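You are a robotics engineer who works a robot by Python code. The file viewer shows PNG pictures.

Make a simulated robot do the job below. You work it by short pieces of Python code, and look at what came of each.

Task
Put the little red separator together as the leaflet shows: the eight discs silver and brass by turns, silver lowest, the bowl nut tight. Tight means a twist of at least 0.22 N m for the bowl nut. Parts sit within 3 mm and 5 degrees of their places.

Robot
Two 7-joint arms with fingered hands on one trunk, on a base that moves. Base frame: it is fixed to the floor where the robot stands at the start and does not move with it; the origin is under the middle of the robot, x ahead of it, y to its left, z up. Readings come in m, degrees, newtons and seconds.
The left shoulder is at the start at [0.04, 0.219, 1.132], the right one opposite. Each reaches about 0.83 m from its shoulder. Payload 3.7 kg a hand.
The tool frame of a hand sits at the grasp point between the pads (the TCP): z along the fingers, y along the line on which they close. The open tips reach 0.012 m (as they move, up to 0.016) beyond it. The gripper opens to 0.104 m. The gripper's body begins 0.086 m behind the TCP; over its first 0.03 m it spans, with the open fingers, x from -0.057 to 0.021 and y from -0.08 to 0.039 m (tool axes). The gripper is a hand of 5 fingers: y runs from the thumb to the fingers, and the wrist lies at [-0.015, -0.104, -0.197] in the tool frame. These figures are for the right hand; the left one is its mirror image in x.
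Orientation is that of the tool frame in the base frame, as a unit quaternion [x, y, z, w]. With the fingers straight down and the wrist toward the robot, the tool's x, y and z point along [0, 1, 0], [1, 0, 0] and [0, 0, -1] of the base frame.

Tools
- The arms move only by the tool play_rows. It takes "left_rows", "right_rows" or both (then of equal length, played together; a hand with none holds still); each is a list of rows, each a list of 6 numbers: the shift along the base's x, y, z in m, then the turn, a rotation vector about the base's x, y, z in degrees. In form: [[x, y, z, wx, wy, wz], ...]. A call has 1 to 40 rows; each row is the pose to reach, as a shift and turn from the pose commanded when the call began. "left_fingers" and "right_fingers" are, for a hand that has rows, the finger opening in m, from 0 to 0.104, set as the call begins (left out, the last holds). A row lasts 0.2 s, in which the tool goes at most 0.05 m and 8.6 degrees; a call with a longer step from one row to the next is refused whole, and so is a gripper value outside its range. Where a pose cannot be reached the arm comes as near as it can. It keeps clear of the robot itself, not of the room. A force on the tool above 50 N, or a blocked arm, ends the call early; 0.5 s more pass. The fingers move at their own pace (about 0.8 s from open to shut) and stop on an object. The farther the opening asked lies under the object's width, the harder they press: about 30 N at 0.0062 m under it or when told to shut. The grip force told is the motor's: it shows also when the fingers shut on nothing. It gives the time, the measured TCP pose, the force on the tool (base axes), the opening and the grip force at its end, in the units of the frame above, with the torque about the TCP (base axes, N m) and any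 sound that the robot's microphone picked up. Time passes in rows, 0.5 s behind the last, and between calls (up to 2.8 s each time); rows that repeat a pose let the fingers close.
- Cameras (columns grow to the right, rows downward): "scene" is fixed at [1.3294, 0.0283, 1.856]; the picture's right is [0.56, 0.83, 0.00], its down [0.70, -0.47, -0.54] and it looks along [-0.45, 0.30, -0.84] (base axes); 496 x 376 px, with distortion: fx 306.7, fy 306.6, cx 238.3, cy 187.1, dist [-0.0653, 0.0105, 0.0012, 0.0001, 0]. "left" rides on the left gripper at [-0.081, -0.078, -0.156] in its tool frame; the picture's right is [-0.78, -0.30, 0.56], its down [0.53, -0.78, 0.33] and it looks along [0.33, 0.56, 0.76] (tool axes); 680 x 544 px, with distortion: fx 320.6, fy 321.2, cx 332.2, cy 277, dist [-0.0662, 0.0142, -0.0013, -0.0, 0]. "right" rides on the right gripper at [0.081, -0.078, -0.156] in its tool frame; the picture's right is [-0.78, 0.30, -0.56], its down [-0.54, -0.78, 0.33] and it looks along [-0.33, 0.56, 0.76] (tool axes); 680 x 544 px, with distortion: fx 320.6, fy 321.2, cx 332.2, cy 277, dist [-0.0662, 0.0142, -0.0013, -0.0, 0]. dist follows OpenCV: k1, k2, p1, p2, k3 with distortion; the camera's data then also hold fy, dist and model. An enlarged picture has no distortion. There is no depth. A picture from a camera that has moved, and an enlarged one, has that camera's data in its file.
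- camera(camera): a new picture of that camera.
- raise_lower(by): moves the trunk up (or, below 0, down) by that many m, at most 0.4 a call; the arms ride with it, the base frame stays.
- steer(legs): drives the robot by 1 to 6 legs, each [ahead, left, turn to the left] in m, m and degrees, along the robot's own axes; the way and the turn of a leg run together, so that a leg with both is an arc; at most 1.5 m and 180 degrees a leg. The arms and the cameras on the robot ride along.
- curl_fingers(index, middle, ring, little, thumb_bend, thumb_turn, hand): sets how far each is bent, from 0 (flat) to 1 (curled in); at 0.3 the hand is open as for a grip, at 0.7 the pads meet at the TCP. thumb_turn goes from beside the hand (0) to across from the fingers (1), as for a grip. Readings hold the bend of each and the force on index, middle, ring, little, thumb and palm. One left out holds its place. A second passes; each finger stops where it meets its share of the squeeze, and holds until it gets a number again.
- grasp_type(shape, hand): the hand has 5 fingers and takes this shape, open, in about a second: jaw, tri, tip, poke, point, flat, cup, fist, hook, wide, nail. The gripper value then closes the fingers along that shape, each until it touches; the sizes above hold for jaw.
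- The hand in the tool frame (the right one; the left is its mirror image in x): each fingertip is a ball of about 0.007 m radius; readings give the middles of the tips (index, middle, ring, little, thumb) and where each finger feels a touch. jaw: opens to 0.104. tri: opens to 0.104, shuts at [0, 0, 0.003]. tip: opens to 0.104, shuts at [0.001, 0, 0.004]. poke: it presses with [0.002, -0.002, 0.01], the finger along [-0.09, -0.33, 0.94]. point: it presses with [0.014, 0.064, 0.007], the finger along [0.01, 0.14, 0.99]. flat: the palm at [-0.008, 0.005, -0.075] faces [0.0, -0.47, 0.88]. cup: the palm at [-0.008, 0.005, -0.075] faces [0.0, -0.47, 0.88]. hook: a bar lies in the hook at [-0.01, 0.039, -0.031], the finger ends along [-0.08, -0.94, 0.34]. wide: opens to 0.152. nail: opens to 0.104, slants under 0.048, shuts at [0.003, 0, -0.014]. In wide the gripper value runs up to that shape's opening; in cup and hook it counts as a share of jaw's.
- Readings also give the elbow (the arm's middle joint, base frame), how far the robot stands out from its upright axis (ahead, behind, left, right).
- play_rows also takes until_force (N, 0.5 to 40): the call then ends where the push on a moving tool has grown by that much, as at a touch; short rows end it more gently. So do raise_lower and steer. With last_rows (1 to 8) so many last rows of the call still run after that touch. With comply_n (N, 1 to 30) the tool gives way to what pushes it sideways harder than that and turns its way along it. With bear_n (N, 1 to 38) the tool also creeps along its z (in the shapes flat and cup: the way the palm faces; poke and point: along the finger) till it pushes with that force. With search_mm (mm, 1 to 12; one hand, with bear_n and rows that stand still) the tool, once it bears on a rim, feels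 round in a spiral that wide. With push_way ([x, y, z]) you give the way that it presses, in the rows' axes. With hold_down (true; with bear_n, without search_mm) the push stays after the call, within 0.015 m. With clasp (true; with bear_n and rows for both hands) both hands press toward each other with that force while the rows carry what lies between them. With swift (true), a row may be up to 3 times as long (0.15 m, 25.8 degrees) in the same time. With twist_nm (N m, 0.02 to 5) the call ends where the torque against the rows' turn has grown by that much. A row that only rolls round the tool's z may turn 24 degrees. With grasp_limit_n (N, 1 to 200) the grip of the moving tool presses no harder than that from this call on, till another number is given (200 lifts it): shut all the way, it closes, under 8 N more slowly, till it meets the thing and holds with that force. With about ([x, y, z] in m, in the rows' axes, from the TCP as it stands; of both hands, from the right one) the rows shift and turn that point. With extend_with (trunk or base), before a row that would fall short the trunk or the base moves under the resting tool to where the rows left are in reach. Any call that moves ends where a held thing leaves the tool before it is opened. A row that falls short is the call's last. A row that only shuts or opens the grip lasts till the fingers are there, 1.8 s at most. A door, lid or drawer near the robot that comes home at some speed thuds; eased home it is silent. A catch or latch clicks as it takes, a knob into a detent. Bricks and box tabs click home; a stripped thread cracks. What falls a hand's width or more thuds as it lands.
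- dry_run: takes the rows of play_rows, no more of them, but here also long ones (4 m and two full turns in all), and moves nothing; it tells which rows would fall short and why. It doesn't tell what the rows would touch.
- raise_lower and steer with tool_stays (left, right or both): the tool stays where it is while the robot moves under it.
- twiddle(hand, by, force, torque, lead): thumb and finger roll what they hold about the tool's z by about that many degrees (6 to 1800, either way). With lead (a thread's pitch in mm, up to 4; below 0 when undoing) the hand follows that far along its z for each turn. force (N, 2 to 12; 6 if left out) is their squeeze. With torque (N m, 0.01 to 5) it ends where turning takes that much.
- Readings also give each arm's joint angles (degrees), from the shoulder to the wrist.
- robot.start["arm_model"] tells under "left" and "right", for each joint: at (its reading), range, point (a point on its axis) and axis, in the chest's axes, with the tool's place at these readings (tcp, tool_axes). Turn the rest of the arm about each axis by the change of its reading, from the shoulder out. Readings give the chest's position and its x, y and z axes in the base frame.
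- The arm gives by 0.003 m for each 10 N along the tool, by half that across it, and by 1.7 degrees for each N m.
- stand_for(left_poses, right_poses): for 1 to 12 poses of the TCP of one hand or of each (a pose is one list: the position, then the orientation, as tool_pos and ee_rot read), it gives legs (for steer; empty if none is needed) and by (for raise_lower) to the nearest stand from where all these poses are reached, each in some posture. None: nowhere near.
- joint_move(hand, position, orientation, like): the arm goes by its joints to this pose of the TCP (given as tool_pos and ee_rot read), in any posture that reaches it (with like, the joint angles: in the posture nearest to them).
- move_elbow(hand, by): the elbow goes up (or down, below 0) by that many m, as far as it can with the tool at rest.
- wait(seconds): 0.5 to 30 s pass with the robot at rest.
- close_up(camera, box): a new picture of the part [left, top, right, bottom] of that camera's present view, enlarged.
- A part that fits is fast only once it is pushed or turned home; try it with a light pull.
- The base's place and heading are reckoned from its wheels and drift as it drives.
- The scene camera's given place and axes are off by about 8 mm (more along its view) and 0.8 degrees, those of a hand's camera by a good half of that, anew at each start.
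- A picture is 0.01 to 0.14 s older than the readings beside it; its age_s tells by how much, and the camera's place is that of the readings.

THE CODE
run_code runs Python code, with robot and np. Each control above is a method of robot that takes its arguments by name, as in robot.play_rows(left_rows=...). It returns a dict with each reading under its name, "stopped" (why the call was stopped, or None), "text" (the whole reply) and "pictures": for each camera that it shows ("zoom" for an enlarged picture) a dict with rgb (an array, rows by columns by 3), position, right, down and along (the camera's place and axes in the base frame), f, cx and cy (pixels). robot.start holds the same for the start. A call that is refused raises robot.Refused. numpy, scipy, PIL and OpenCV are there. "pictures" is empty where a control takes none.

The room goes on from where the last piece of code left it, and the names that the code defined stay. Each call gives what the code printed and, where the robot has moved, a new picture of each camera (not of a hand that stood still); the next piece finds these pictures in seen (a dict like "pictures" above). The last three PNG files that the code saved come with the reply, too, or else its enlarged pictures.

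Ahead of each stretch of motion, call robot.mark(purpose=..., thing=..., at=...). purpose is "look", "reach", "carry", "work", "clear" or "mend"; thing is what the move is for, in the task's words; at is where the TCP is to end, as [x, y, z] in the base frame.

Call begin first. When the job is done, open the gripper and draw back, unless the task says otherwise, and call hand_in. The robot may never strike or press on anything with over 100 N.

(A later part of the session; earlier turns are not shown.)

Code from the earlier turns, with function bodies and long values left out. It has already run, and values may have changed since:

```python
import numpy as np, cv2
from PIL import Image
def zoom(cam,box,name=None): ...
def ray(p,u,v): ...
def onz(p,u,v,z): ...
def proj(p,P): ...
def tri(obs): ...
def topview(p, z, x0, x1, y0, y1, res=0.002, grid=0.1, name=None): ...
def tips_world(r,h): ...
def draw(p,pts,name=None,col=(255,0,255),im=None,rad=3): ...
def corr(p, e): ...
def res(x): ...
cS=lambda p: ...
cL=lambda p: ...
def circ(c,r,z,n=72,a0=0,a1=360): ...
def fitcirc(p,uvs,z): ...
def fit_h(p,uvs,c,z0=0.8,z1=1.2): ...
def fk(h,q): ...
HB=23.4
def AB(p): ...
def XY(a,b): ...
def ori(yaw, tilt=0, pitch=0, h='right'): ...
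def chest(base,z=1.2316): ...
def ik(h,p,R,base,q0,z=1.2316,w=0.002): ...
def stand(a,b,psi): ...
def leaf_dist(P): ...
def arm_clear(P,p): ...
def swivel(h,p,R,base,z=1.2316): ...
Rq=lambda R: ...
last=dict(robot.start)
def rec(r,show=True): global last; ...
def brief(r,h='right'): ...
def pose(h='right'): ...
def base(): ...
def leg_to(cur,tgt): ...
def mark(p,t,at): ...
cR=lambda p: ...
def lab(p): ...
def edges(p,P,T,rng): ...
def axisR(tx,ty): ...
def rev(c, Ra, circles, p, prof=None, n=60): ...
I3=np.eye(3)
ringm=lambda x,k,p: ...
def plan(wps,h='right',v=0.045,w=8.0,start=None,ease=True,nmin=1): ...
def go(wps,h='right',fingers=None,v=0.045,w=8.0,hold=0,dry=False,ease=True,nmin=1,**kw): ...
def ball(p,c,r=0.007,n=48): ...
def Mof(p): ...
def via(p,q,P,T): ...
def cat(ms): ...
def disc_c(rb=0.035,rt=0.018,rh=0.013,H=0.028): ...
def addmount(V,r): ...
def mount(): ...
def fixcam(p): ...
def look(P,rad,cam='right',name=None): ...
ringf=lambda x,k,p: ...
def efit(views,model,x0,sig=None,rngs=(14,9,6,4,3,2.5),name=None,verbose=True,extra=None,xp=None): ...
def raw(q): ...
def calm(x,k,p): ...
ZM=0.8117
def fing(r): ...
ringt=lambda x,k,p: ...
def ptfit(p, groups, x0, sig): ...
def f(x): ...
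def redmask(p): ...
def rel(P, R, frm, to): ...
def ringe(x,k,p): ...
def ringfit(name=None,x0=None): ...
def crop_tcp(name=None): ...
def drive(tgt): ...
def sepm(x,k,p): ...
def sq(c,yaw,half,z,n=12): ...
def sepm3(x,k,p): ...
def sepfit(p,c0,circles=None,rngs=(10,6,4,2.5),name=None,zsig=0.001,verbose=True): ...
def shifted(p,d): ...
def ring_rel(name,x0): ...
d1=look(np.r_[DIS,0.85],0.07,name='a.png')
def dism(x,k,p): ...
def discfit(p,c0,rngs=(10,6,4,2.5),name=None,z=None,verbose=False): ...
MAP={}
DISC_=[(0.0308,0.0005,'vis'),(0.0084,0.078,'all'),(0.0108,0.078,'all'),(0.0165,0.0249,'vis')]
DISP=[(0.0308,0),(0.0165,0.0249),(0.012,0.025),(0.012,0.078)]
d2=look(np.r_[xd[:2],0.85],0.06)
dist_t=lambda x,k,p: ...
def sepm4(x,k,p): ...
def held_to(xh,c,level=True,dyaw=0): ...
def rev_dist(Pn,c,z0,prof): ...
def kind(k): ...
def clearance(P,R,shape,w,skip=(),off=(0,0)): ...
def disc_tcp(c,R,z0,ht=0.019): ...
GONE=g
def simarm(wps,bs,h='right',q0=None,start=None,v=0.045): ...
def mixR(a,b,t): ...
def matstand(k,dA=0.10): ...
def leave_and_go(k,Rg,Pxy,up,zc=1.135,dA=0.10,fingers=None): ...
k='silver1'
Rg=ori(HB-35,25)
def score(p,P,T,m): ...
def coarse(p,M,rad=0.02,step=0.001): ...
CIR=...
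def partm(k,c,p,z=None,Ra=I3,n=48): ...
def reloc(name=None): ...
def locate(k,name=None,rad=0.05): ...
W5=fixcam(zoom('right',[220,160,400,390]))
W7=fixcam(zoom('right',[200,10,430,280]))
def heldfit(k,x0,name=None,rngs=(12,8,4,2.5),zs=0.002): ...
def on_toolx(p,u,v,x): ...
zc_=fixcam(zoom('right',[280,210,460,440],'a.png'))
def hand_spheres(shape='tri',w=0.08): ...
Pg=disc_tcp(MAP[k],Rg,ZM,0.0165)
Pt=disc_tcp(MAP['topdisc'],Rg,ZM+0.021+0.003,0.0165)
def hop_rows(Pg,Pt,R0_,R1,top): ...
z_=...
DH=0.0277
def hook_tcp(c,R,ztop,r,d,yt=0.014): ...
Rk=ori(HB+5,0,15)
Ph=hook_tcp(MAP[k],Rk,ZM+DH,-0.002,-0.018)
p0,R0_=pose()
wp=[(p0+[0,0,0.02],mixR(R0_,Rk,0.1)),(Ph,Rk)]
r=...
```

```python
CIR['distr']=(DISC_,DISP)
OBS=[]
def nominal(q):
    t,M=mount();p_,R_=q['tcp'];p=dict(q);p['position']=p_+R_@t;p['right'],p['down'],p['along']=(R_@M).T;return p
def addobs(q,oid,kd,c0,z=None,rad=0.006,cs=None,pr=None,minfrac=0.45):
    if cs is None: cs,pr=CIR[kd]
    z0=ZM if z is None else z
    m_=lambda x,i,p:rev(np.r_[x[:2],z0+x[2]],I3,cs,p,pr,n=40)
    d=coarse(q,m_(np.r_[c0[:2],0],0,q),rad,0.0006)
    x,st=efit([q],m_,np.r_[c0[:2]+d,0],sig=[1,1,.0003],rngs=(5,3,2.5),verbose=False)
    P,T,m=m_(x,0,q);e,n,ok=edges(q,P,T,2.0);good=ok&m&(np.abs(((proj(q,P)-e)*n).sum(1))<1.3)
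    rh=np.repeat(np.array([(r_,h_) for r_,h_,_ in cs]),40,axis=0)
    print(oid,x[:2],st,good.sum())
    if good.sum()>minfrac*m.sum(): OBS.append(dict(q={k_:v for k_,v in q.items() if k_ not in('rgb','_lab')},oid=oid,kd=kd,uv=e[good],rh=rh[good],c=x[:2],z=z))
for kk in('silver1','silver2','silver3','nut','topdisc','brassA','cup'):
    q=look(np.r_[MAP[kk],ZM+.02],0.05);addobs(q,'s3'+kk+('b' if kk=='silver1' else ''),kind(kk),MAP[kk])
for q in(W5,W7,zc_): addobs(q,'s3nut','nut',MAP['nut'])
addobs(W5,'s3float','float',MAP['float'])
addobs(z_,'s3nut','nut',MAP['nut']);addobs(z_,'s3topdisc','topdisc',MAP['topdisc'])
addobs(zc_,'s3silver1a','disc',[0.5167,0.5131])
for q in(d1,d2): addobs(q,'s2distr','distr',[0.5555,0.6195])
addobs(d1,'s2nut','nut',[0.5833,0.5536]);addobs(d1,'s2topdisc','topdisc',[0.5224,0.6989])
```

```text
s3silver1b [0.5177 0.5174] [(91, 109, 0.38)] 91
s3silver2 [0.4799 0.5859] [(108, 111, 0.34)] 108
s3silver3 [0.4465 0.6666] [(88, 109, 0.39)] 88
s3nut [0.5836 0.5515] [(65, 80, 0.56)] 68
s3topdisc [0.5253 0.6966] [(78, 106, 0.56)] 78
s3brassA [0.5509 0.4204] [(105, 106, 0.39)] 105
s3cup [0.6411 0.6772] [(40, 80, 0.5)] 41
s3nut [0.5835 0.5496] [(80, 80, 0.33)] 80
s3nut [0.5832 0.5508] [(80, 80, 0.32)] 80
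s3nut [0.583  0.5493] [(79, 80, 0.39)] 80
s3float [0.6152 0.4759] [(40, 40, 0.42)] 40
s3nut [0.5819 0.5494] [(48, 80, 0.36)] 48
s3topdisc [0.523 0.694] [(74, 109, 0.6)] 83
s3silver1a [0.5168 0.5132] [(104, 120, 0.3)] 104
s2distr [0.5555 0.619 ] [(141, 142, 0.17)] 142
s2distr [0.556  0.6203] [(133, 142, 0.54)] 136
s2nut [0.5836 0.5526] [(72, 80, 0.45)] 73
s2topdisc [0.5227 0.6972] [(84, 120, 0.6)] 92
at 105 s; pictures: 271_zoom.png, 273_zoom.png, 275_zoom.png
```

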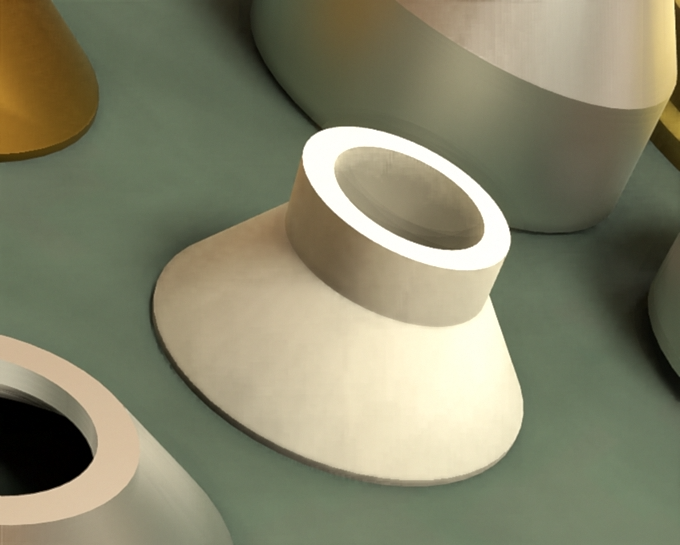

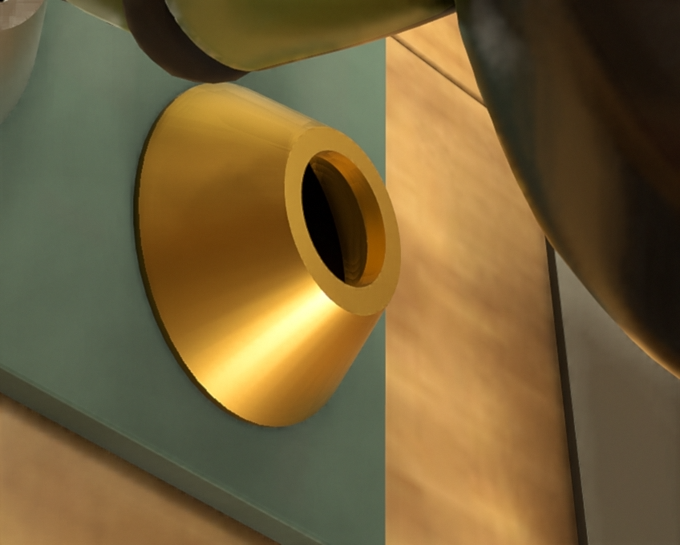

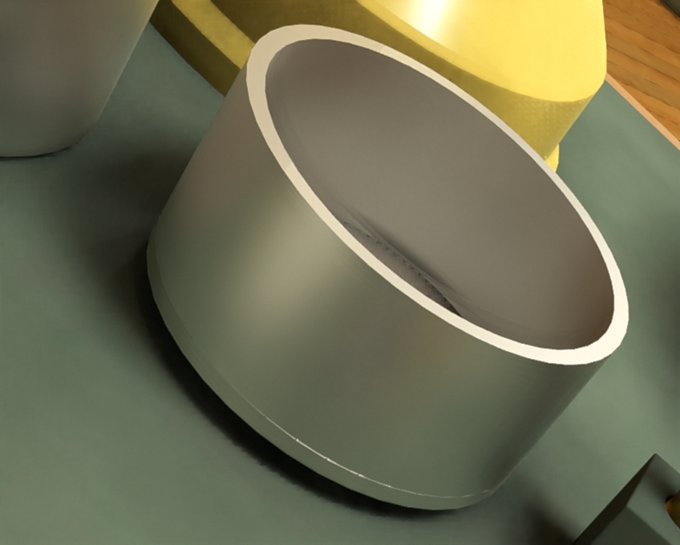

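```python
zt=ZM+DH
r=go([(hook_tcp(MAP[k],Rk,zt,0.001,-0.007),Rk),(hook_tcp(MAP[k],Rk,zt,0.0055,0.0075),Rk)],v=0.006,until_force=3);fing(r)
print(tips_world(last,'right')[4]-np.r_[MAP[k],zt])
r=go([(pose()[0],None)],fingers=0.0,grasp_limit_n=2);fing(r)
xh,st=heldfit(k,np.r_[MAP[k],ZM,0,0],'a.png')
```

```text
t 107.3 stop: None | pos [0.5346 0.526  0.8382] F [ 0.  -0.4  0.3] w 0.0141 gf 0.0
   q [  83.6    0.4 -127.4  103.5 -153.3   86.1  -48. ] elbow AB [-0.022  0.65 ] 1.1728 base [0.1804, 0.2578, 33.5] chest z 1.2189
[0.0, 0.0, 0.0, 0.0, 0.1, 0.0] [0.0096, 0.0136, 0.0044] [-0.0075, 0.0144, 0.0048] [0.0, -0.0141, 0.0024] None
[ 0.0053  0.0025 -0.0072]
t 108.5 stop: None | pos [0.535  0.5257 0.8383] F [-0.1  0.   0.1] w 0.0023 gf 2.4
   q [  83.7    0.5 -127.4  103.6 -153.4   86.   -47.9] elbow AB [-0.02   0.653] 1.1759 base [0.1804, 0.2578, 33.5] chest z 1.2188
[0.8, 0.9, 0.0, 0.1, 1.7, 0.0] [0.0095, 0.0081, 0.0037] [-0.0086, 0.0079, 0.0047] [-0.0003, -0.0105, 0.0027] [[0.0073, 0.0035, 0.0055], [-0.0083, 0.0037, 0.0064], None, None, [-0.0003, -0.0047, 0.0024]]
held [0.5226 0.5174 0.8103] tilt [-1.  -6.2] rel tcp [-0.0124 -0.0083 -0.028 ] [(41, 132, 0.52)]
at 109 s; pictures: scene, right, a.png
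```

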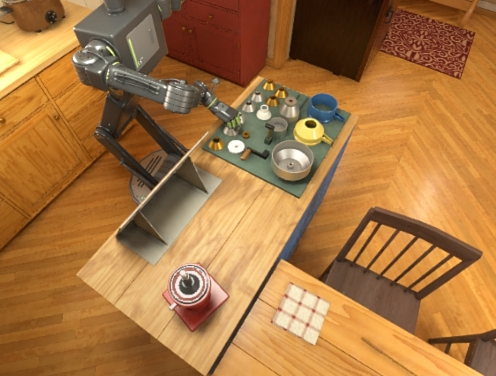

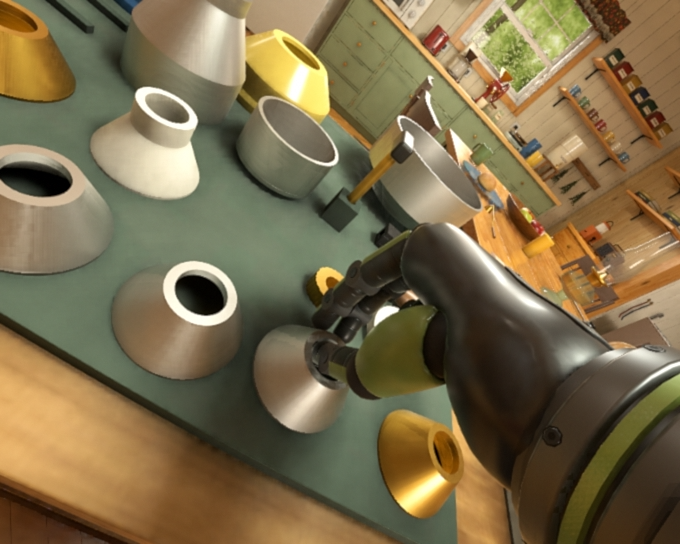

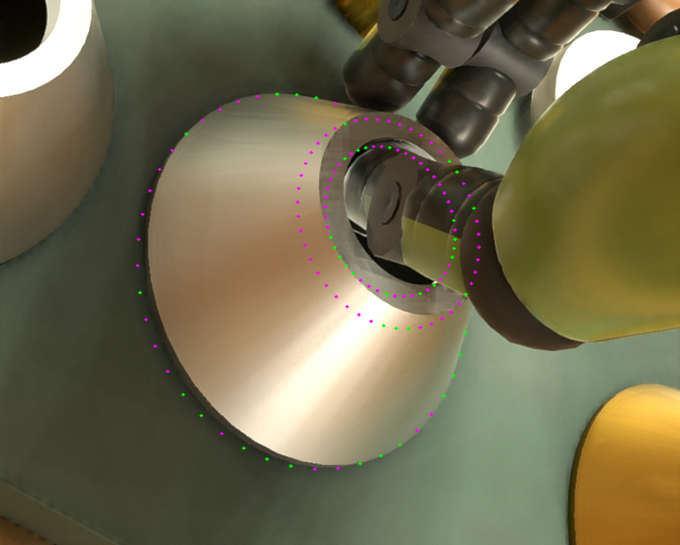

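```python
def heldfit(k,x0,name=None,z_=None,tilts=(0,),axis=None,rad=0.006,zs=0.003,m=None):
    z_=look(np.array(x0[:3])+[0,0,.014],0.048) if z_ is None else z_
    mod=(lambda x,i,p:partm(k,x,p,x[2],axisR(x[3],x[4]))) if m is None else m;cands=[]
    for t in tilts:
        x=np.array(x0,float)
        if t:
            rv=np.radians(t)*axis;top=x[:3]+axisR(*x[3:5])@[0,0,0.025];x[3:5]+=rv[:2];x[:3]=top-axisR(*x[3:5])@[0,0,0.025]
        M=mod(x,0,z_);d=coarse(z_,M,rad,rad/7);x[:2]+=d;cands.append((score(z_,M[0]+np.r_[d,0],M[1],M[2]),x))
    best=None
    for s_,x in sorted(cands,key=lambda c:-c[0])[:2]:
        x,st=efit([z_],mod,x,sig=[1,1,zs,.1,.1],rngs=(8,5,3,2.5),verbose=False)
        if best is None or st[0][0]>best[1][0][0]: best=(x,st)
    x,st=efit([z_],mod,best[0],sig=[1,1,zs,.1,.1],rngs=(2.5,),verbose=False,name=name)
    print('held',x[:3],'tilt',np.degrees(x[3:]).round(1),'rel tcp',x[:3]-pose()[0],st);return x,st
p0,_=pose()
r=go([(p0+[0,0,0.015],Rk)],v=0.008);fing(r)
z_=look(np.r_[MAP[k],ZM+0.03],0.048)
xh,st=heldfit(k,np.r_[MAP[k]+[.002,.001],ZM+0.015,0,0],'a.png',z_=z_,tilts=(-20,-10,0,10,20),axis=Rk[:,0])
print(Rk[:,0])
```

```text
t 109.3 stop: None | pos [0.5335 0.5246 0.8545] F [ 0.2 -0.9  0. ] w 0.003 gf 2.4
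   q [  85.4    0.6 -126.2  105.1 -151.5   87.3  -48.9] elbow AB [-0.023  0.653] 1.1827 base [0.1804, 0.2578, 33.5] chest z 1.2188
[0.7, 0.9, 0.1, 0.0, 1.6, 0.0] [0.0095, 0.0081, 0.0037] [-0.0086, 0.0079, 0.0047] [-0.0003, -0.0105, 0.0027] [[0.0079, 0.0021, 0.0044], [-0.0084, 0.0021, 0.0051], None, None, [-0.0015, -0.0034, 0.0017]]
held [0.5194 0.5153 0.8297] tilt [-4.  4.] rel tcp [-0.0141 -0.0093 -0.0248] [(85, 127, 0.43)]
[-0.4756  0.8796  0.    ]
at 109 s; pictures: scene, right, a.png
```

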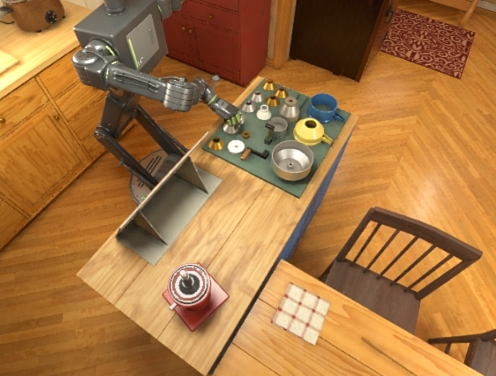

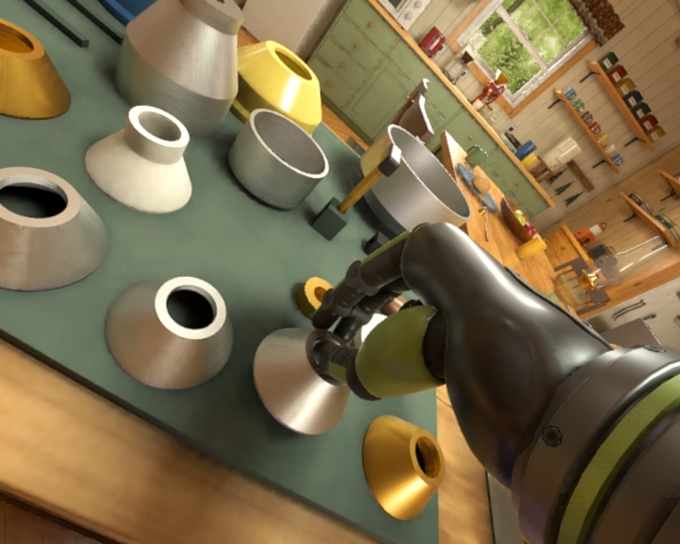

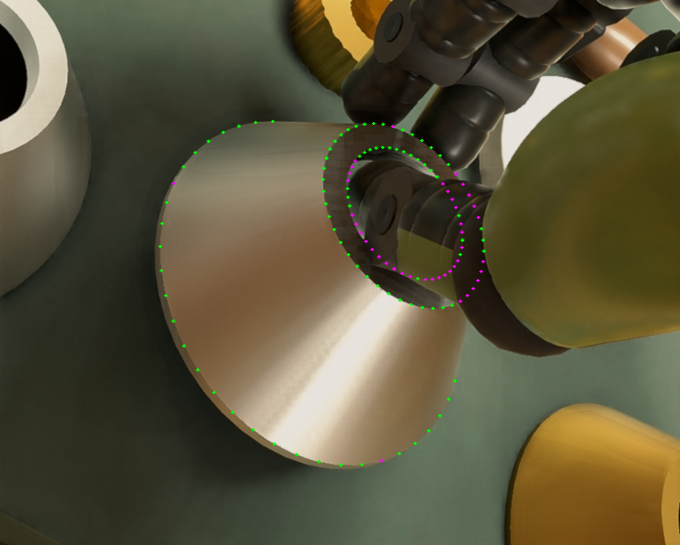

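```python
TD=np.array([0.5250,0.6963]);MAP['topdisc']=TD
Pt,Rt=held_to(xh,np.r_[TD,ZM+0.022+0.006])
mark('carry','first silver disc',Pt)
p0,R0_=pose();top=Pt[2]+0.030
wp=[(np.r_[p0[:2],top-0.015],R0_),(np.r_[p0[:2]*.75+Pt[:2]*.25,top],mixR(R0_,Rt,.3)),(np.r_[p0[:2]*.1+Pt[:2]*.9,top],Rt),(np.r_[Pt[:2],top-0.012],Rt),(Pt,Rt)]
if go(wp,dry=True,v=0.03):
    r=go(wp,v=0.03);fing(r)
    z_=look(np.r_[TD,ZM+0.03],0.055)
    xh,st=heldfit(k,np.r_[TD,ZM+0.028,0,0],'a.png',z_=z_,tilts=(-8,0,8),axis=Rk[:,0])
    s=cS(zoom('scene',[222,75,305,138],'b.png'))
```

```text
10 rows: every row is in reach
t 112.4 stop: None | pos [0.5376 0.7058 0.8677] F [ 0.  -0.6 -0.7] w 0.003 gf 2.0
   q [  69.1  -18.2 -104.9   58.5 -162.7   77.2  -75.9] elbow AB [-0.117  0.596] 1.1063 base [0.1804, 0.2578, 33.5] chest z 1.2155
[0.6, 0.9, 0.0, 0.1, 1.7, 0.1] [0.0095, 0.0081, 0.0037] [-0.0086, 0.0079, 0.0047] [-0.0003, -0.0105, 0.0027] [[0.0071, 0.002, 0.0048], [-0.0081, 0.0019, 0.0052], None, None, [-0.0015, -0.0036, 0.0021]]
held [0.5251 0.6983 0.8414] tilt [-0.4  0.3] rel tcp [-0.0125 -0.0075 -0.0263] [(92, 127, 0.44)]
at 112 s; pictures: scene, right, a.png, b.png
```

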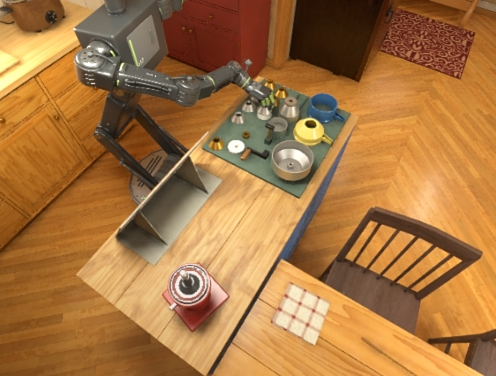

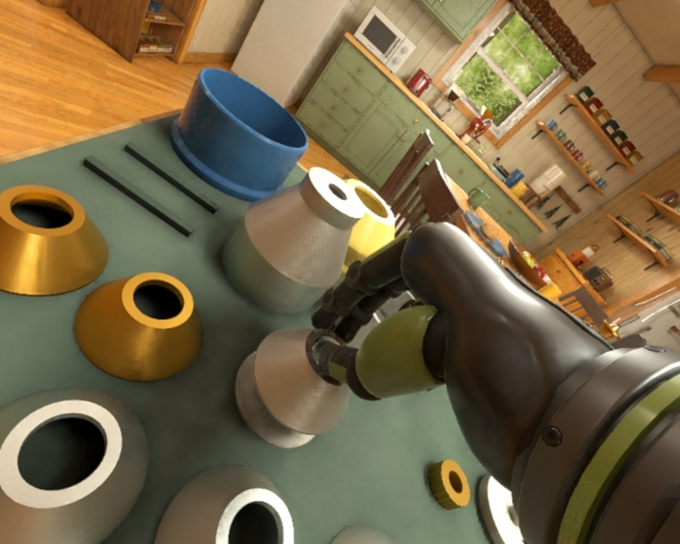

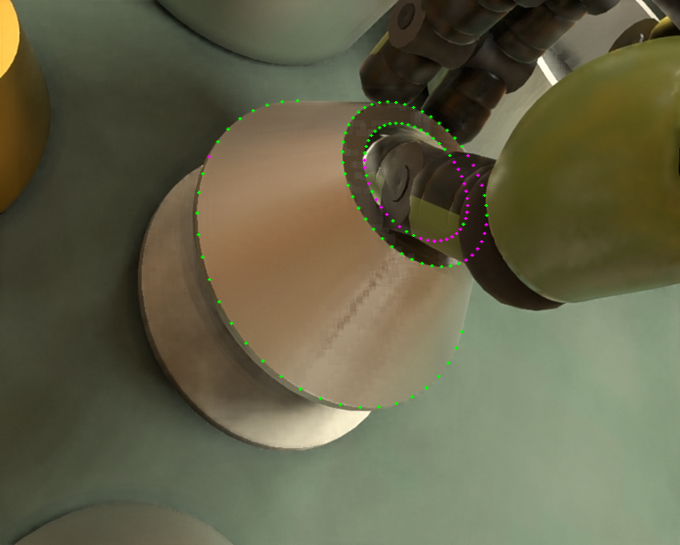

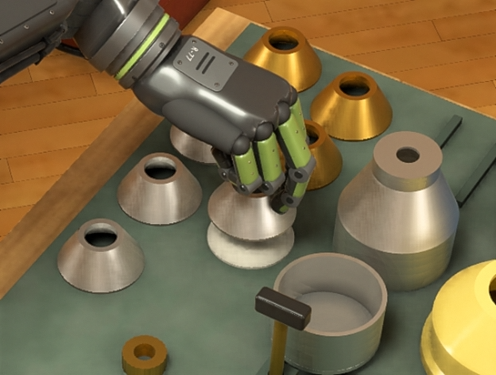

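```python
p0,R0_=pose()
r=go([(p0+[0,-0.001,-0.006],R0_)],v=0.003,until_force=2,ease=False);fing(r)
def unhook(up=0.03):
    p0,R0_=pose();yh=R0_[:,1]*[1,1,0];yh/=np.linalg.norm(yh)
    r=go([(p0,None)],fingers=0.014);fing(r)
    r=go([(p0+[0,0,0.008]-0.002*yh,R0_),(p0+[0,0,up]-0.004*yh,R0_)],v=0.012);return r
mark('clear','first silver disc',pose()[0]+[0,0,.03])
r=unhook()
z_=look(np.r_[TD,ZM+0.03],0.055)
xh,st=heldfit(k,np.r_[TD,ZM+0.022,0,0],'a.png',z_=z_,tilts=(-8,0,8),axis=Rk[:,0])
s=cS(zoom('scene',[222,75,305,138],'b.png'))
```

```text
t 113.3 stop: None | pos [0.5383 0.7041 0.8602] F [ 0.3 -0.6  0.5] w 0.003 gf 2.4
   q [  68.4  -18.2 -105.5   58.2 -163.1   76.9  -75.2] elbow AB [-0.118  0.592] 1.1056 base [0.1804, 0.2578, 33.5] chest z 1.2155
[0.7, 1.0, 0.0, 0.1, 1.6, 0.1] [0.0095, 0.0081, 0.0037] [-0.0086, 0.0079, 0.0047] [-0.0003, -0.0105, 0.0027] [[0.0067, 0.0017, 0.0054], [-0.0084, 0.0027, 0.0045], None, None, [-0.0007, -0.0042, 0.002]]
t 114.5 stop: None | pos [0.5374 0.7038 0.8617] F [0.3 1.  1.8] w 0.0148 gf 0.0
   q [  68.5  -18.2 -105.4   58.3 -163.    76.9  -75.4] elbow AB [-0.117  0.592] 1.1041 base [0.1804, 0.2578, 33.5] chest z 1.2155
[0.1, 0.1, 0.0, 0.0, 2.7, 0.0] [0.0089, 0.0137, 0.004] [-0.0092, 0.0139, 0.0045] [-0.0001, -0.016, 0.0035] [None, None, None, None, [0.001, -0.0332, -0.0132]]
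t 115.9 stop: None | pos [0.5358 0.7006 0.8904] F [0.3 0.4 0.1] w 0.0139 gf 0.0
   q [  71.7  -16.9 -103.8   63.3 -161.3   80.4  -76. ] elbow AB [-0.112  0.603] 1.1169 base [0.1804, 0.2578, 33.5] chest z 1.2155
held [0.5212 0.6919 0.8349] tilt [-0.1 -0.2] rel tcp [-0.0146 -0.0087 -0.0555] [(113, 129, 0.36)]
at 116 s; pictures: scene, right, a.png, b.png
```

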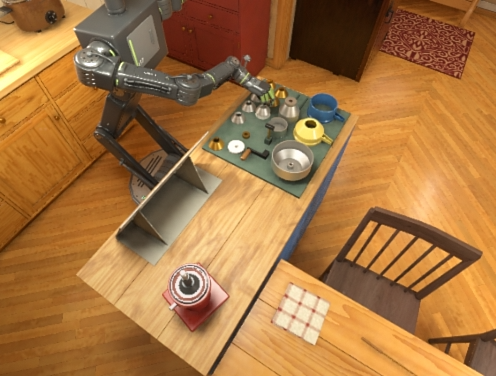

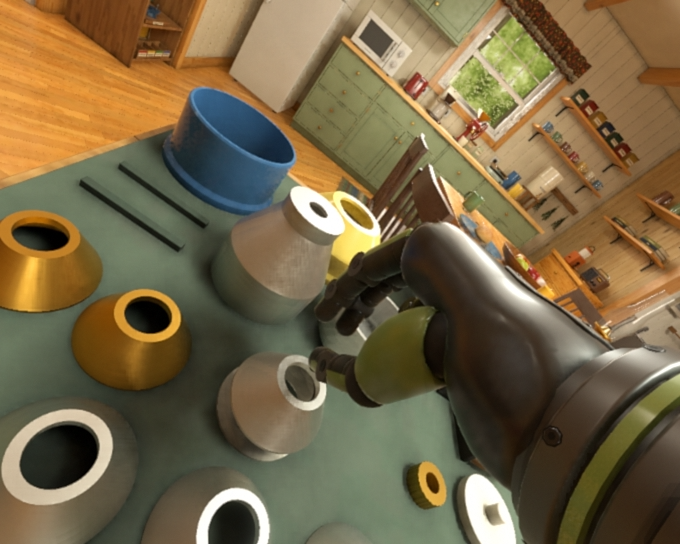

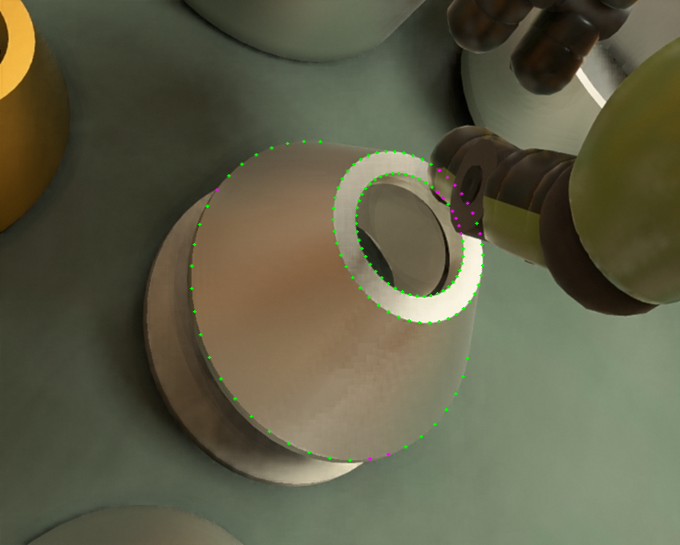

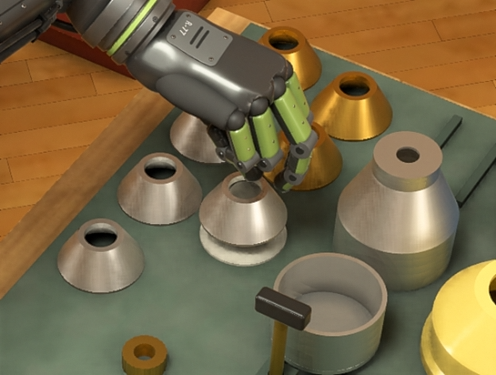

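```python
GONE.add('silver1');TD=xh[:2].copy();MAP['topdisc']=TD;ZS=xh[2];PITCH=0.006
MAP['brassA']=np.array([0.5509,0.4204]);MAP['silver2']=np.array([0.4799,0.5859]);MAP['silver3']=np.array([0.4465,0.6666])
for kk in('brassB','brassC','silver3','silver4'): locate(kk)
MAP['brassD']=MAP['brassC']+(np.array([0.385,0.8347])-[0.4638,0.847])
HOOK=None
def hook_pick(k,label,Rk,zsafe):
    zt=ZM+DH;Ph=hook_tcp(MAP[k],Rk,zt,-0.001,-0.016);mark('reach',label,hook_tcp(MAP[k],Rk,zt,.0055,.0075))
    p0,R0_=pose();zs=max(zsafe,Ph[2]+0.005)
    wp=[(np.r_[p0[:2]*.6+Ph[:2]*.4,max(zs,p0[2]*.5+zs*.5)],mixR(R0_,Rk,.4)),(np.r_[p0[:2]*.1+Ph[:2]*.9,zs],Rk),(Ph,Rk)] if p0[2]<1 else [(Ph,Rk)]
    print(clearance(hook_tcp(MAP[k],Rk,zt,.006,.0075),Rk,'tri',0.014,skip=(k,)));assert go(wp,dry=True)
    r=go(wp,fingers=0.014,grasp_limit_n=2);assert not r['stopped']
    st=locate(k);assert st[0][0]>70
    r=go([(hook_tcp(MAP[k],Rk,zt,0.001,-0.007),Rk),(hook_tcp(MAP[k],Rk,zt,0.0055,0.0075),Rk)],v=0.006,until_force=3);assert not r['stopped']
    r=go([(pose()[0],None)],fingers=0.0,grasp_limit_n=2);fing(r);assert r['right_finger forces'][4]>0.8
def hook_carry(k,label,n,Rt,extra=0.012):
    # n discs are already on the stand
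    yh=Rt[:,1]*[1,1,0];yh/=np.linalg.norm(yh);zr=ZS+n*PITCH
    Pt=np.r_[TD,zr+extra+0.0265]+0.0146*yh;mark('carry',label,Pt-[0,0,0.007])
    p0,R0_=pose();top=zr-PITCH+DH+0.0265+0.010
    wp=[(np.r_[p0[:2],top-0.012],R0_),(np.r_[p0[:2]*.75+Pt[:2]*.25,top],mixR(R0_,Rt,.3)),(np.r_[p0[:2]*.1+Pt[:2]*.9,top],Rt),(np.r_[Pt[:2],top-0.010],Rt),(Pt,Rt)]
    assert go(wp,dry=True,v=0.035)
    r=go(wp,v=0.035);fing(r);assert not r['stopped']
    z_=look(np.r_[TD,zr+0.008],0.055)
    xh,st=heldfit(k,np.r_[TD,zr+extra,0,0],'a.png',z_=z_,tilts=(-8,0,8),axis=Rt[:,0],rad=0.005)
    print('off',xh[:3]-np.r_[TD,zr]);return xh
k='brassA';Rk=ori(HB+5,0,15);Rk2=ori(HB+5,0,20)
simarm([(hook_tcp(MAP[k],Rk,ZM+DH,.0055,.0075),Rk)],base())
hook_pick(k,'first brass disc',Rk,0.885)
xh=hook_carry(k,'first brass disc',1,Rk2)
```

```text
brassB [0.4836 0.7821] [0.0035 0.001 ] [(64, 133, 0.67)]
brassC [0.4624 0.8533] [0.0036 0.0014] [(70, 130, 0.57)]
silver3 [0.4488 0.6643] [ 0.0023 -0.0023] [(72, 144, 0.54)]
silver4 [0.4163 0.7409] [0.0034 0.0004] [(73, 144, 0.57)]
arm axis to leaflet 0.122 at 7 / 8 ik err 0.0 q end [  83.   17. -131.  119. -164.   89.  -48.] elbow [0.07 0.66] 1.17
(np.float64(0.0161), 'float')
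9 rows: every row is in reach
t 118.2 stop: None | pos [0.56   0.4264 0.8601] F [ 0.4 -0.2  0.2] w 0.0138 gf 0.0
   q [  83.3   19.8 -127.1  123.5 -164.1   92.8  -51.2] elbow AB [0.083 0.657] 1.1677 base [0.1804, 0.2578, 33.5] chest z 1.2161
brassA [0.5516 0.4195] [ 0.0007 -0.0009] [(92, 130, 0.62)]
t 119.9 stop: None | pos [0.5679 0.4304 0.8399] F [ 0.   0.4 -0.2] w 0.0138 gf 0.1
   q [  84.6   17.  -132.2  119.7 -164.    88.5  -46.4] elbow AB [0.07  0.658] 1.1719 base [0.1804, 0.2578, 33.5] chest z 1.2159
t 120.8 stop: None | pos [0.568  0.43   0.8397] F [ 0.2  0.7 -0.1] w 0.0049 gf 1.7
   q [  84.6   17.  -132.2  119.7 -164.    88.6  -46.5] elbow AB [0.07  0.658] 1.1719 base [0.1804, 0.2578, 33.5] chest z 1.216
[1.1, 1.1, 0.0, 0.0, 1.9, 0.0] [0.0095, 0.0075, 0.0046] [-0.0087, 0.0078, 0.0039] [0.0001, -0.0112, 0.0033] [[0.0057, 0.0034, 0.0051], [-0.0059, 0.003, 0.0066], None, None, [0.001, -0.0045, 0.001]]
13 rows: every row is in reach
t 124.0 stop: None | pos [0.5345 0.6984 0.8782] F [-0.3 -0.2  0.6] w 0.0046 gf 1.9
   q [  68.8  -16.8 -101.5   62.2 -163.8   80.8  -79.5] elbow AB [-0.111  0.6  ] 1.1037 base [0.1804, 0.2578, 33.5] chest z 1.2162
[0.8, 0.9, 0.1, 0.0, 1.6, 0.1] [0.0095, 0.0075, 0.0046] [-0.0087, 0.0078, 0.0039] [0.0001, -0.0112, 0.0033] [[0.0068, 0.0025, 0.0053], [-0.0063, 0.0032, 0.0056], None, None, [0.0007, -0.0034, 0.001]]
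held [0.5222 0.6908 0.8519] tilt [-0.2 -1.1] rel tcp [-0.0123 -0.0076 -0.0263] [(93, 127, 0.4)]
off [ 0.001  -0.0011  0.011 ]
at 124 s; pictures: scene, right, a.png
```

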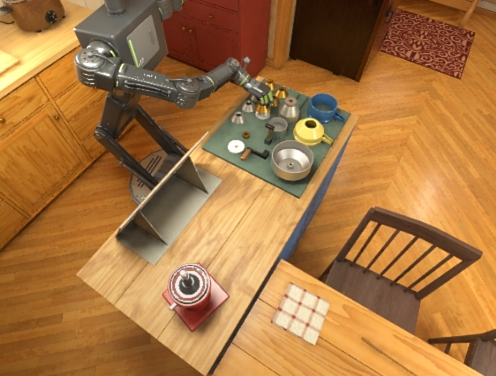

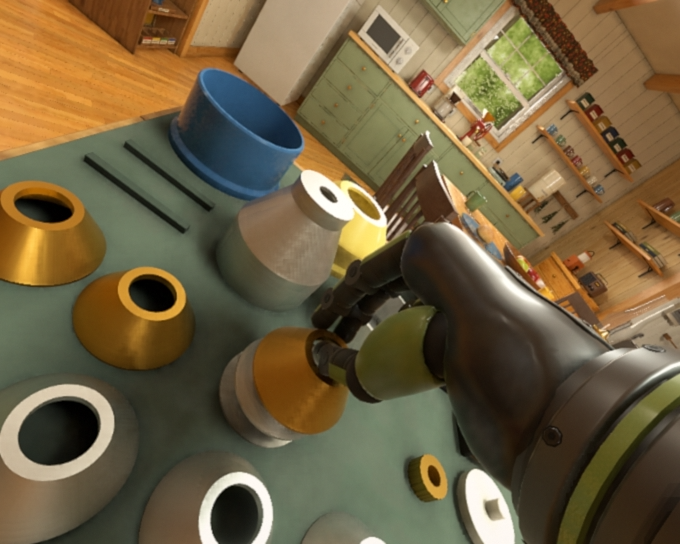

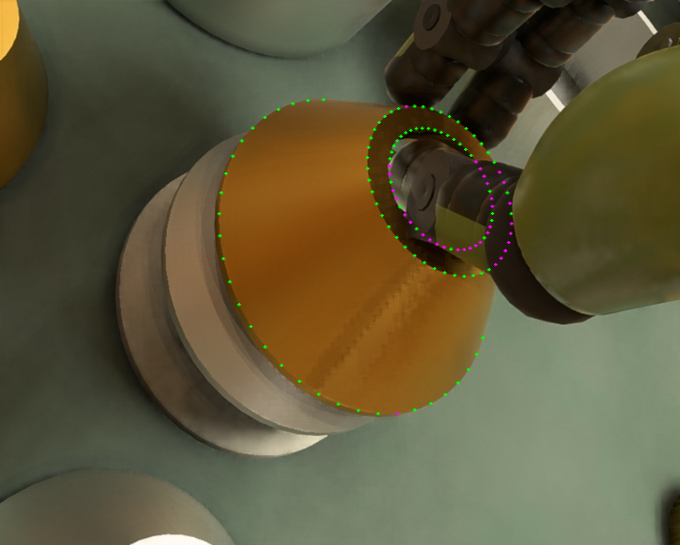

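```python
def hook_drop(k,label,n,xh,leave=0.006):
    global TD
    zr=ZS+n*PITCH;p0,R0_=pose();yh=R0_[:,1]*[1,1,0];yh/=np.linalg.norm(yh)
    r=go([(p0+np.r_[TD,zr+leave]-xh[:3]+0.001*yh,R0_)],v=0.003,ease=False);assert not r['stopped']
    mark('clear',label,pose()[0]+[0,0,.025]);p0,R0_=pose()
    r=go([(p0,None)],fingers=0.014);fing(r)
    r=go([(p0+[0,0,0.008]-0.002*yh,R0_),(p0+[0,0,0.025]-0.004*yh,R0_)],v=0.012)
    z_=look(np.r_[TD,zr+0.008],0.055)
    xh,st=heldfit(k,np.r_[TD,zr,0,0],'a.png',z_=z_,tilts=(0,),axis=R0_[:,0]);GONE.add(k)
    print('seat',xh[:3]-np.r_[TD,zr]);TD=xh[:2].copy();MAP['topdisc']=TD;return xh
xh=hook_drop(k,'first brass disc',1,xh)
s=cS(zoom('scene',[222,75,305,138],'b.png'))
```

```text
t 124.7 stop: None | pos [0.5329 0.7006 0.8739] F [-0.7 -0.4  0.4] w 0.0046 gf 2.2
   q [  68.3  -17.4 -101.9   60.7 -164.    79.9  -79.3] elbow AB [-0.116  0.597] 1.1022 base [0.1804, 0.2578, 33.5] chest z 1.2162
t 125.7 stop: None | pos [0.5329 0.7007 0.874 ] F [0.  0.  0.8] w 0.0136 gf 0.0
   q [  68.3  -17.4 -101.9   60.7 -164.    79.9  -79.3] elbow AB [-0.116  0.597] 1.1022 base [0.1804, 0.2578, 33.5] chest z 1.2162
[0.0, 0.1, 0.0, 0.0, 0.0, 0.0] [0.0087, 0.0136, 0.0037] [-0.0097, 0.014, 0.0046] [-0.0001, -0.0147, 0.0034] None
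t 126.8 stop: None | pos [0.5309 0.6978 0.8994] F [ 0.9  0.6 -0.4] w 0.0138 gf 0.0
   q [  70.9  -16.4 -100.4   65.1 -162.3   83.1  -80.1] elbow AB [-0.113  0.604] 1.1152 base [0.1804, 0.2578, 33.5] chest z 1.2162
held [0.5216 0.6936 0.8415] tilt [-0.3  0.4] rel tcp [-0.0093 -0.0042 -0.0579] [(115, 129, 0.37)]
seat [0.0004 0.0017 0.0006]
at 127 s; pictures: scene, right, a.png, b.png
```

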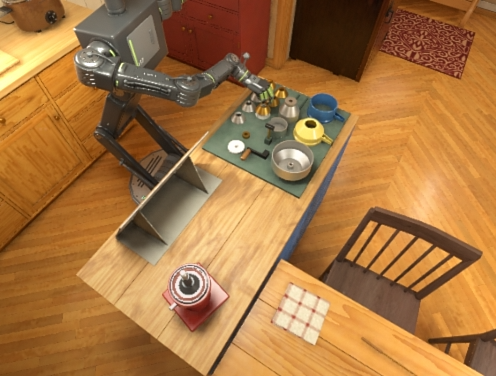

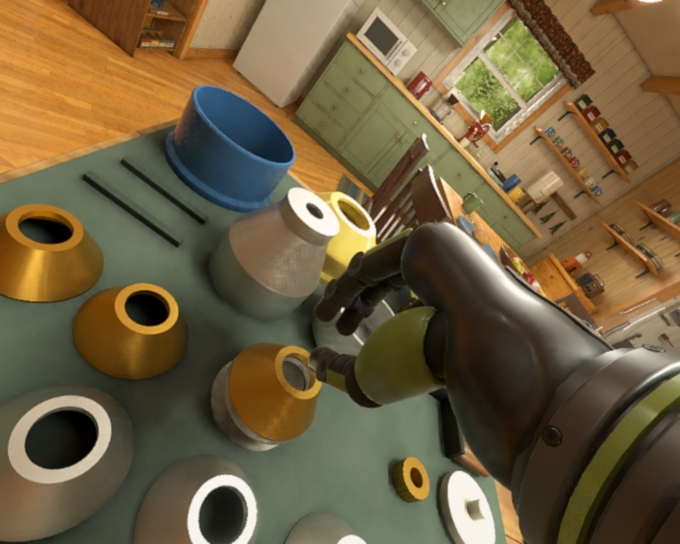

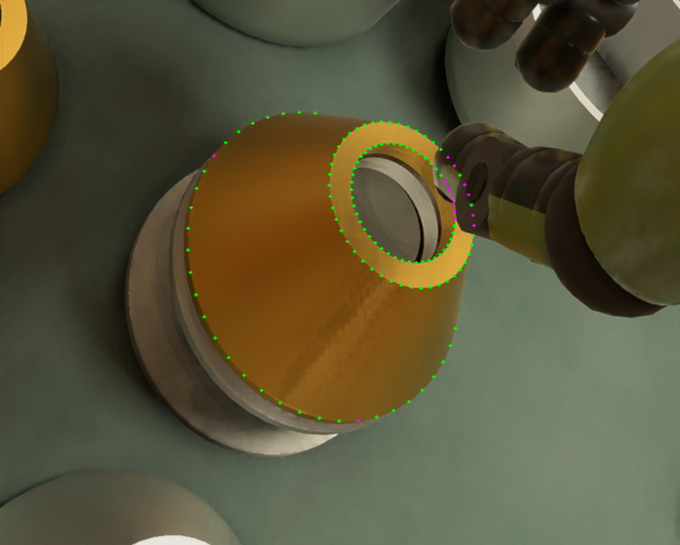

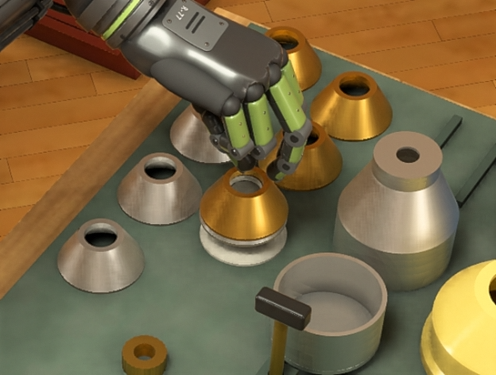

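```python
PITCH=0.0064
Rg=ori(HB-35,25)
def rim_tcp(c,R,zrim,below=0.0055): return disc_tcp(c,R,zrim,-below)
Pg=rim_tcp(TD,Rg,ZS)
print(clearance(Pg,Rg,'tri',0.088,skip=('topdisc',)))
S_=hand_spheres('tri',0.07);W_=S_[:,:3]@Rg.T+Pg
for n in(2,3):
    d=rev_dist(W_,TD,ZS,[(0.035,0),(0.035,0.001+(n-1)*PITCH),(0.018,DH+(n-1)*PITCH)])-S_[:,3];print(n,[(S_[i].round(3).tolist(),round(d[i],4)) for i in np.argsort(d) if abs(S_[i,0])>0.02 or S_[i,2]<-0.04][:2])
mark('reach','silver and brass discs',Pg)
p0,R0_=pose()
wp=[(Pg+[0,0,0.075],mixR(R0_,Rg,0.75)),(Pg+[0,0,0.05],Rg)]
if go(wp+[(Pg,Rg)],dry=True):
    r=go(wp,fingers=0.09,grasp_limit_n=4);fing(r)
    z_=look(np.r_[TD,ZS+0.015],0.055)
    xh,st=heldfit(k,np.r_[TD,ZS+PITCH,0,0],'a.png',z_=z_,zs=0.0005)
```

```text
(np.float64(0.0092), 'silver3')
2 [([-0.026, 0.006, -0.041, 0.01], np.float64(0.0042)), ([-0.026, -0.003, -0.042, 0.01], np.float64(0.0048))]
3 [([-0.026, 0.006, -0.041, 0.01], np.float64(0.0007)), ([-0.026, -0.003, -0.042, 0.01], np.float64(0.0014))]
9 rows: every row is in reach
t 128.8 stop: None | pos [0.5213 0.6912 0.8778] F [0.  0.3 0.3] w 0.0904 gf 0.0
   q [  65.6  -17.9  -92.6   60.1 -156.4   88.8  -43.6] elbow AB [-0.116  0.589] 1.097 base [0.1804, 0.2578, 33.5] chest z 1.2196
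[0.0, 0.0, 0.1, 0.1, 0.0, 0.0] [0.0081, 0.0526, 0.0041] [-0.0095, 0.0514, 0.0041] [0.0, -0.052, 0.0027] None
held [0.5201 0.6923 0.8391] tilt [-0.3  0.8] rel tcp [-0.0012  0.0011 -0.0387] [(129, 144, 0.37)]
at 129 s; pictures: scene, right, a.png
```

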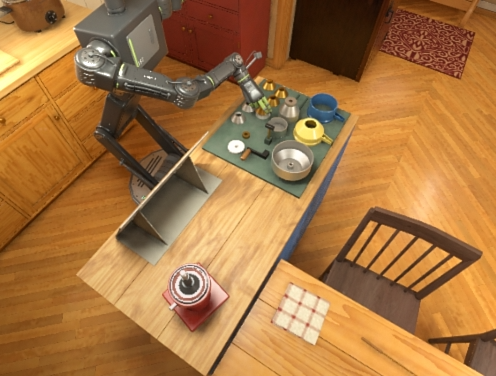

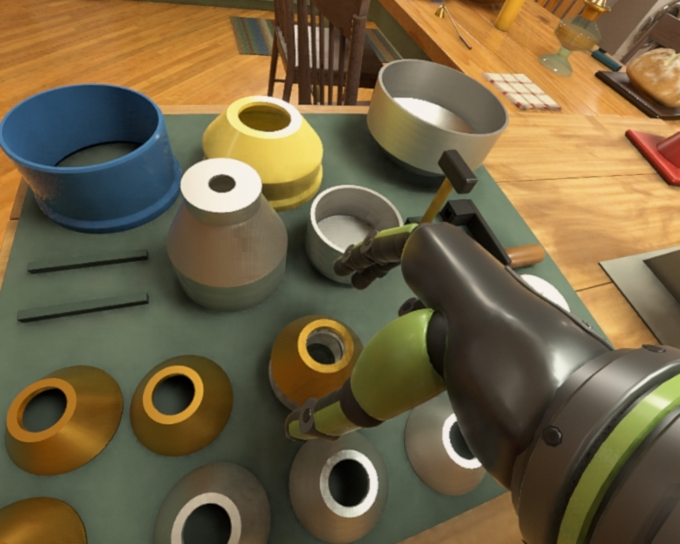

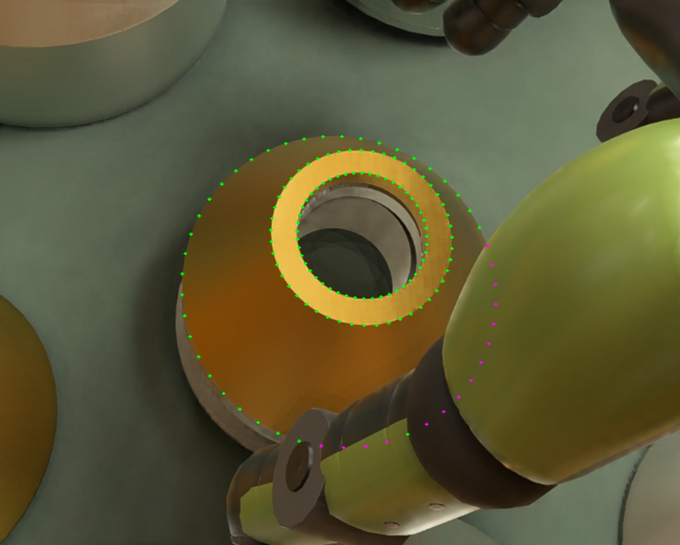

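```python
for kk in('brassB','brassC','silver3','silver4'): locate(kk)
TD=(TD+xh[:2])/2;MAP['topdisc']=TD
Pg=rim_tcp(TD,Rg,ZS)
r=go([(Pg+[0,0,0.012],Rg)],v=0.02)
r=go([(Pg,Rg)],v=0.005,until_force=3,ease=False);fing(r)
r=go([(pose()[0],None)],fingers=0.0,grasp_limit_n=4);fing(r)
z_=look(np.r_[TD,ZS+0.015],0.055)
xh,st=heldfit(k,np.r_[TD,ZS+PITCH,0,0],'a.png',z_=z_,zs=0.0005)
```

```text
brassB [0.4817 0.7814] [-0.002  -0.0007] [(144, 144, 0.39)]
brassC [0.4604 0.8519] [-0.0021 -0.0014] [(130, 137, 0.46)]
silver3 [0.4466 0.665 ] [-0.0022  0.0007] [(135, 144, 0.35)]
silver4 [0.4147 0.741 ] [-0.0016  0.0001] [(90, 144, 0.34)]
t 129.6 stop: None | pos [0.5193 0.6922 0.8403] F [1.  0.1 0.5] w 0.0904 gf 0.0
   q [  62.3  -19.2  -95.4   54.8 -157.8   83.9  -42. ] elbow AB [-0.121  0.578] 1.0808 base [0.1804, 0.2578, 33.5] chest z 1.2196
t 130.6 stop: None | pos [0.5205 0.6915 0.8319] F [ 0.  -0.5 -0.3] w 0.0904 gf 0.1
   q [  61.4  -19.3  -96.1   53.3 -158.5   82.   -41.2] elbow AB [-0.12   0.576] 1.0765 base [0.1804, 0.2578, 33.5] chest z 1.2196
[0.0, 0.1, 0.1, 0.2, 0.0, 0.1] [0.0081, 0.0526, 0.0041] [-0.0095, 0.0514, 0.0041] [0.0, -0.052, 0.0027] None
t 132.3 stop: None | pos [0.5204 0.6915 0.8319] F [0.9 0.5 0.4] w 0.0609 gf 3.5
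   q [  61.4  -19.3  -96.1   53.3 -158.5   82.   -41.3] elbow AB [-0.12   0.576] 1.0765 base [0.1804, 0.2578, 33.5] chest z 1.2196
[0.0, 0.8, 0.1, 0.0, 0.4, 0.1] [0.0092, 0.0365, 0.0045] [-0.0085, 0.0295, 0.0043] [0.0005, -0.0435, 0.0022] [None, [-0.0093, 0.0238, 0.0066], None, None, [0.0014, -0.035, -0.0017]]
held [0.5191 0.6933 0.8398] tilt [-0.  -0.2] rel tcp [-0.0013  0.0018  0.0079] [(124, 139, 0.35)]
at 133 s; pictures: scene, right, a.png
```

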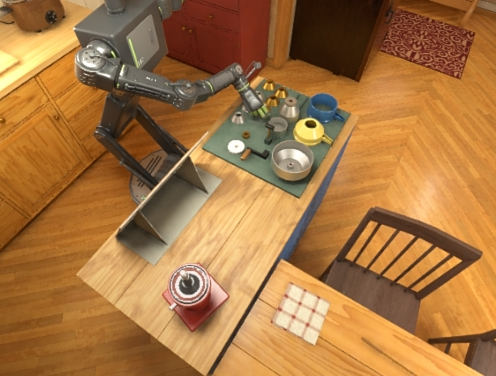

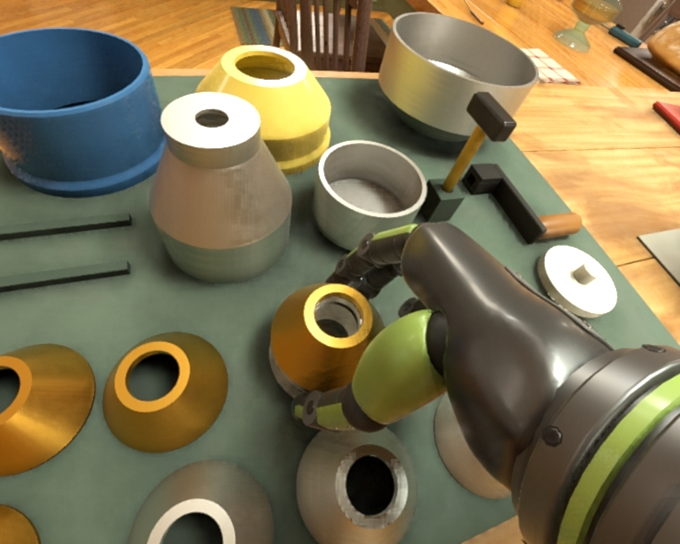

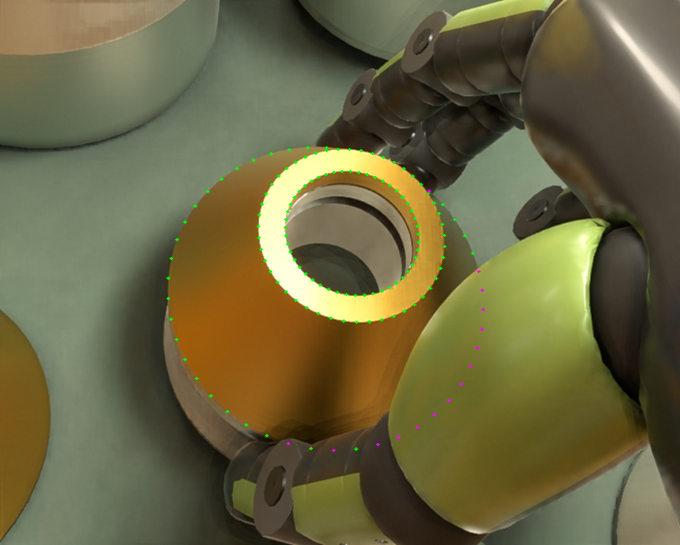

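```python
r=rec(robot.wait(seconds=0.5));fing(r);print(r['right_bend'],r['right_mean force'])
s=cS(zoom('scene',[228,80,298,133]));Image.fromarray(cv2.resize(s['rgb'],None,fx=2,fy=2,interpolation=cv2.INTER_CUBIC)).save('b.png')
zl=cL(zoom('left',[540,165,654,256],'a.png'))
```

```text
t 133.0 stop: None | pos [0.5204 0.6915 0.8319] F [0.5 0.5 0.7] w 0.054 gf 4.5
   q [  61.4  -19.3  -96.1   53.3 -158.5   82.   -41.3] elbow AB [-0.12   0.576] 1.0765 base [0.1804, 0.2578, 33.5] chest z 1.2196
[1.1, 1.4, 0.1, 0.0, 2.6, 0.0] [0.0094, 0.0316, 0.0044] [-0.0089, 0.0274, 0.0034] [-0.0001, -0.0392, 0.0025] [[0.0096, 0.0323, -0.0089], [-0.0092, 0.0224, 0.0066], None, None, [0.0011, -0.0338, 0.0017]]
[0.5, 0.55, 0.99, 1.0, 0.46, 1.0] [-0.09, 0.08, -0.31]
at 133 s; pictures: scene, right, b.png, a.png
```

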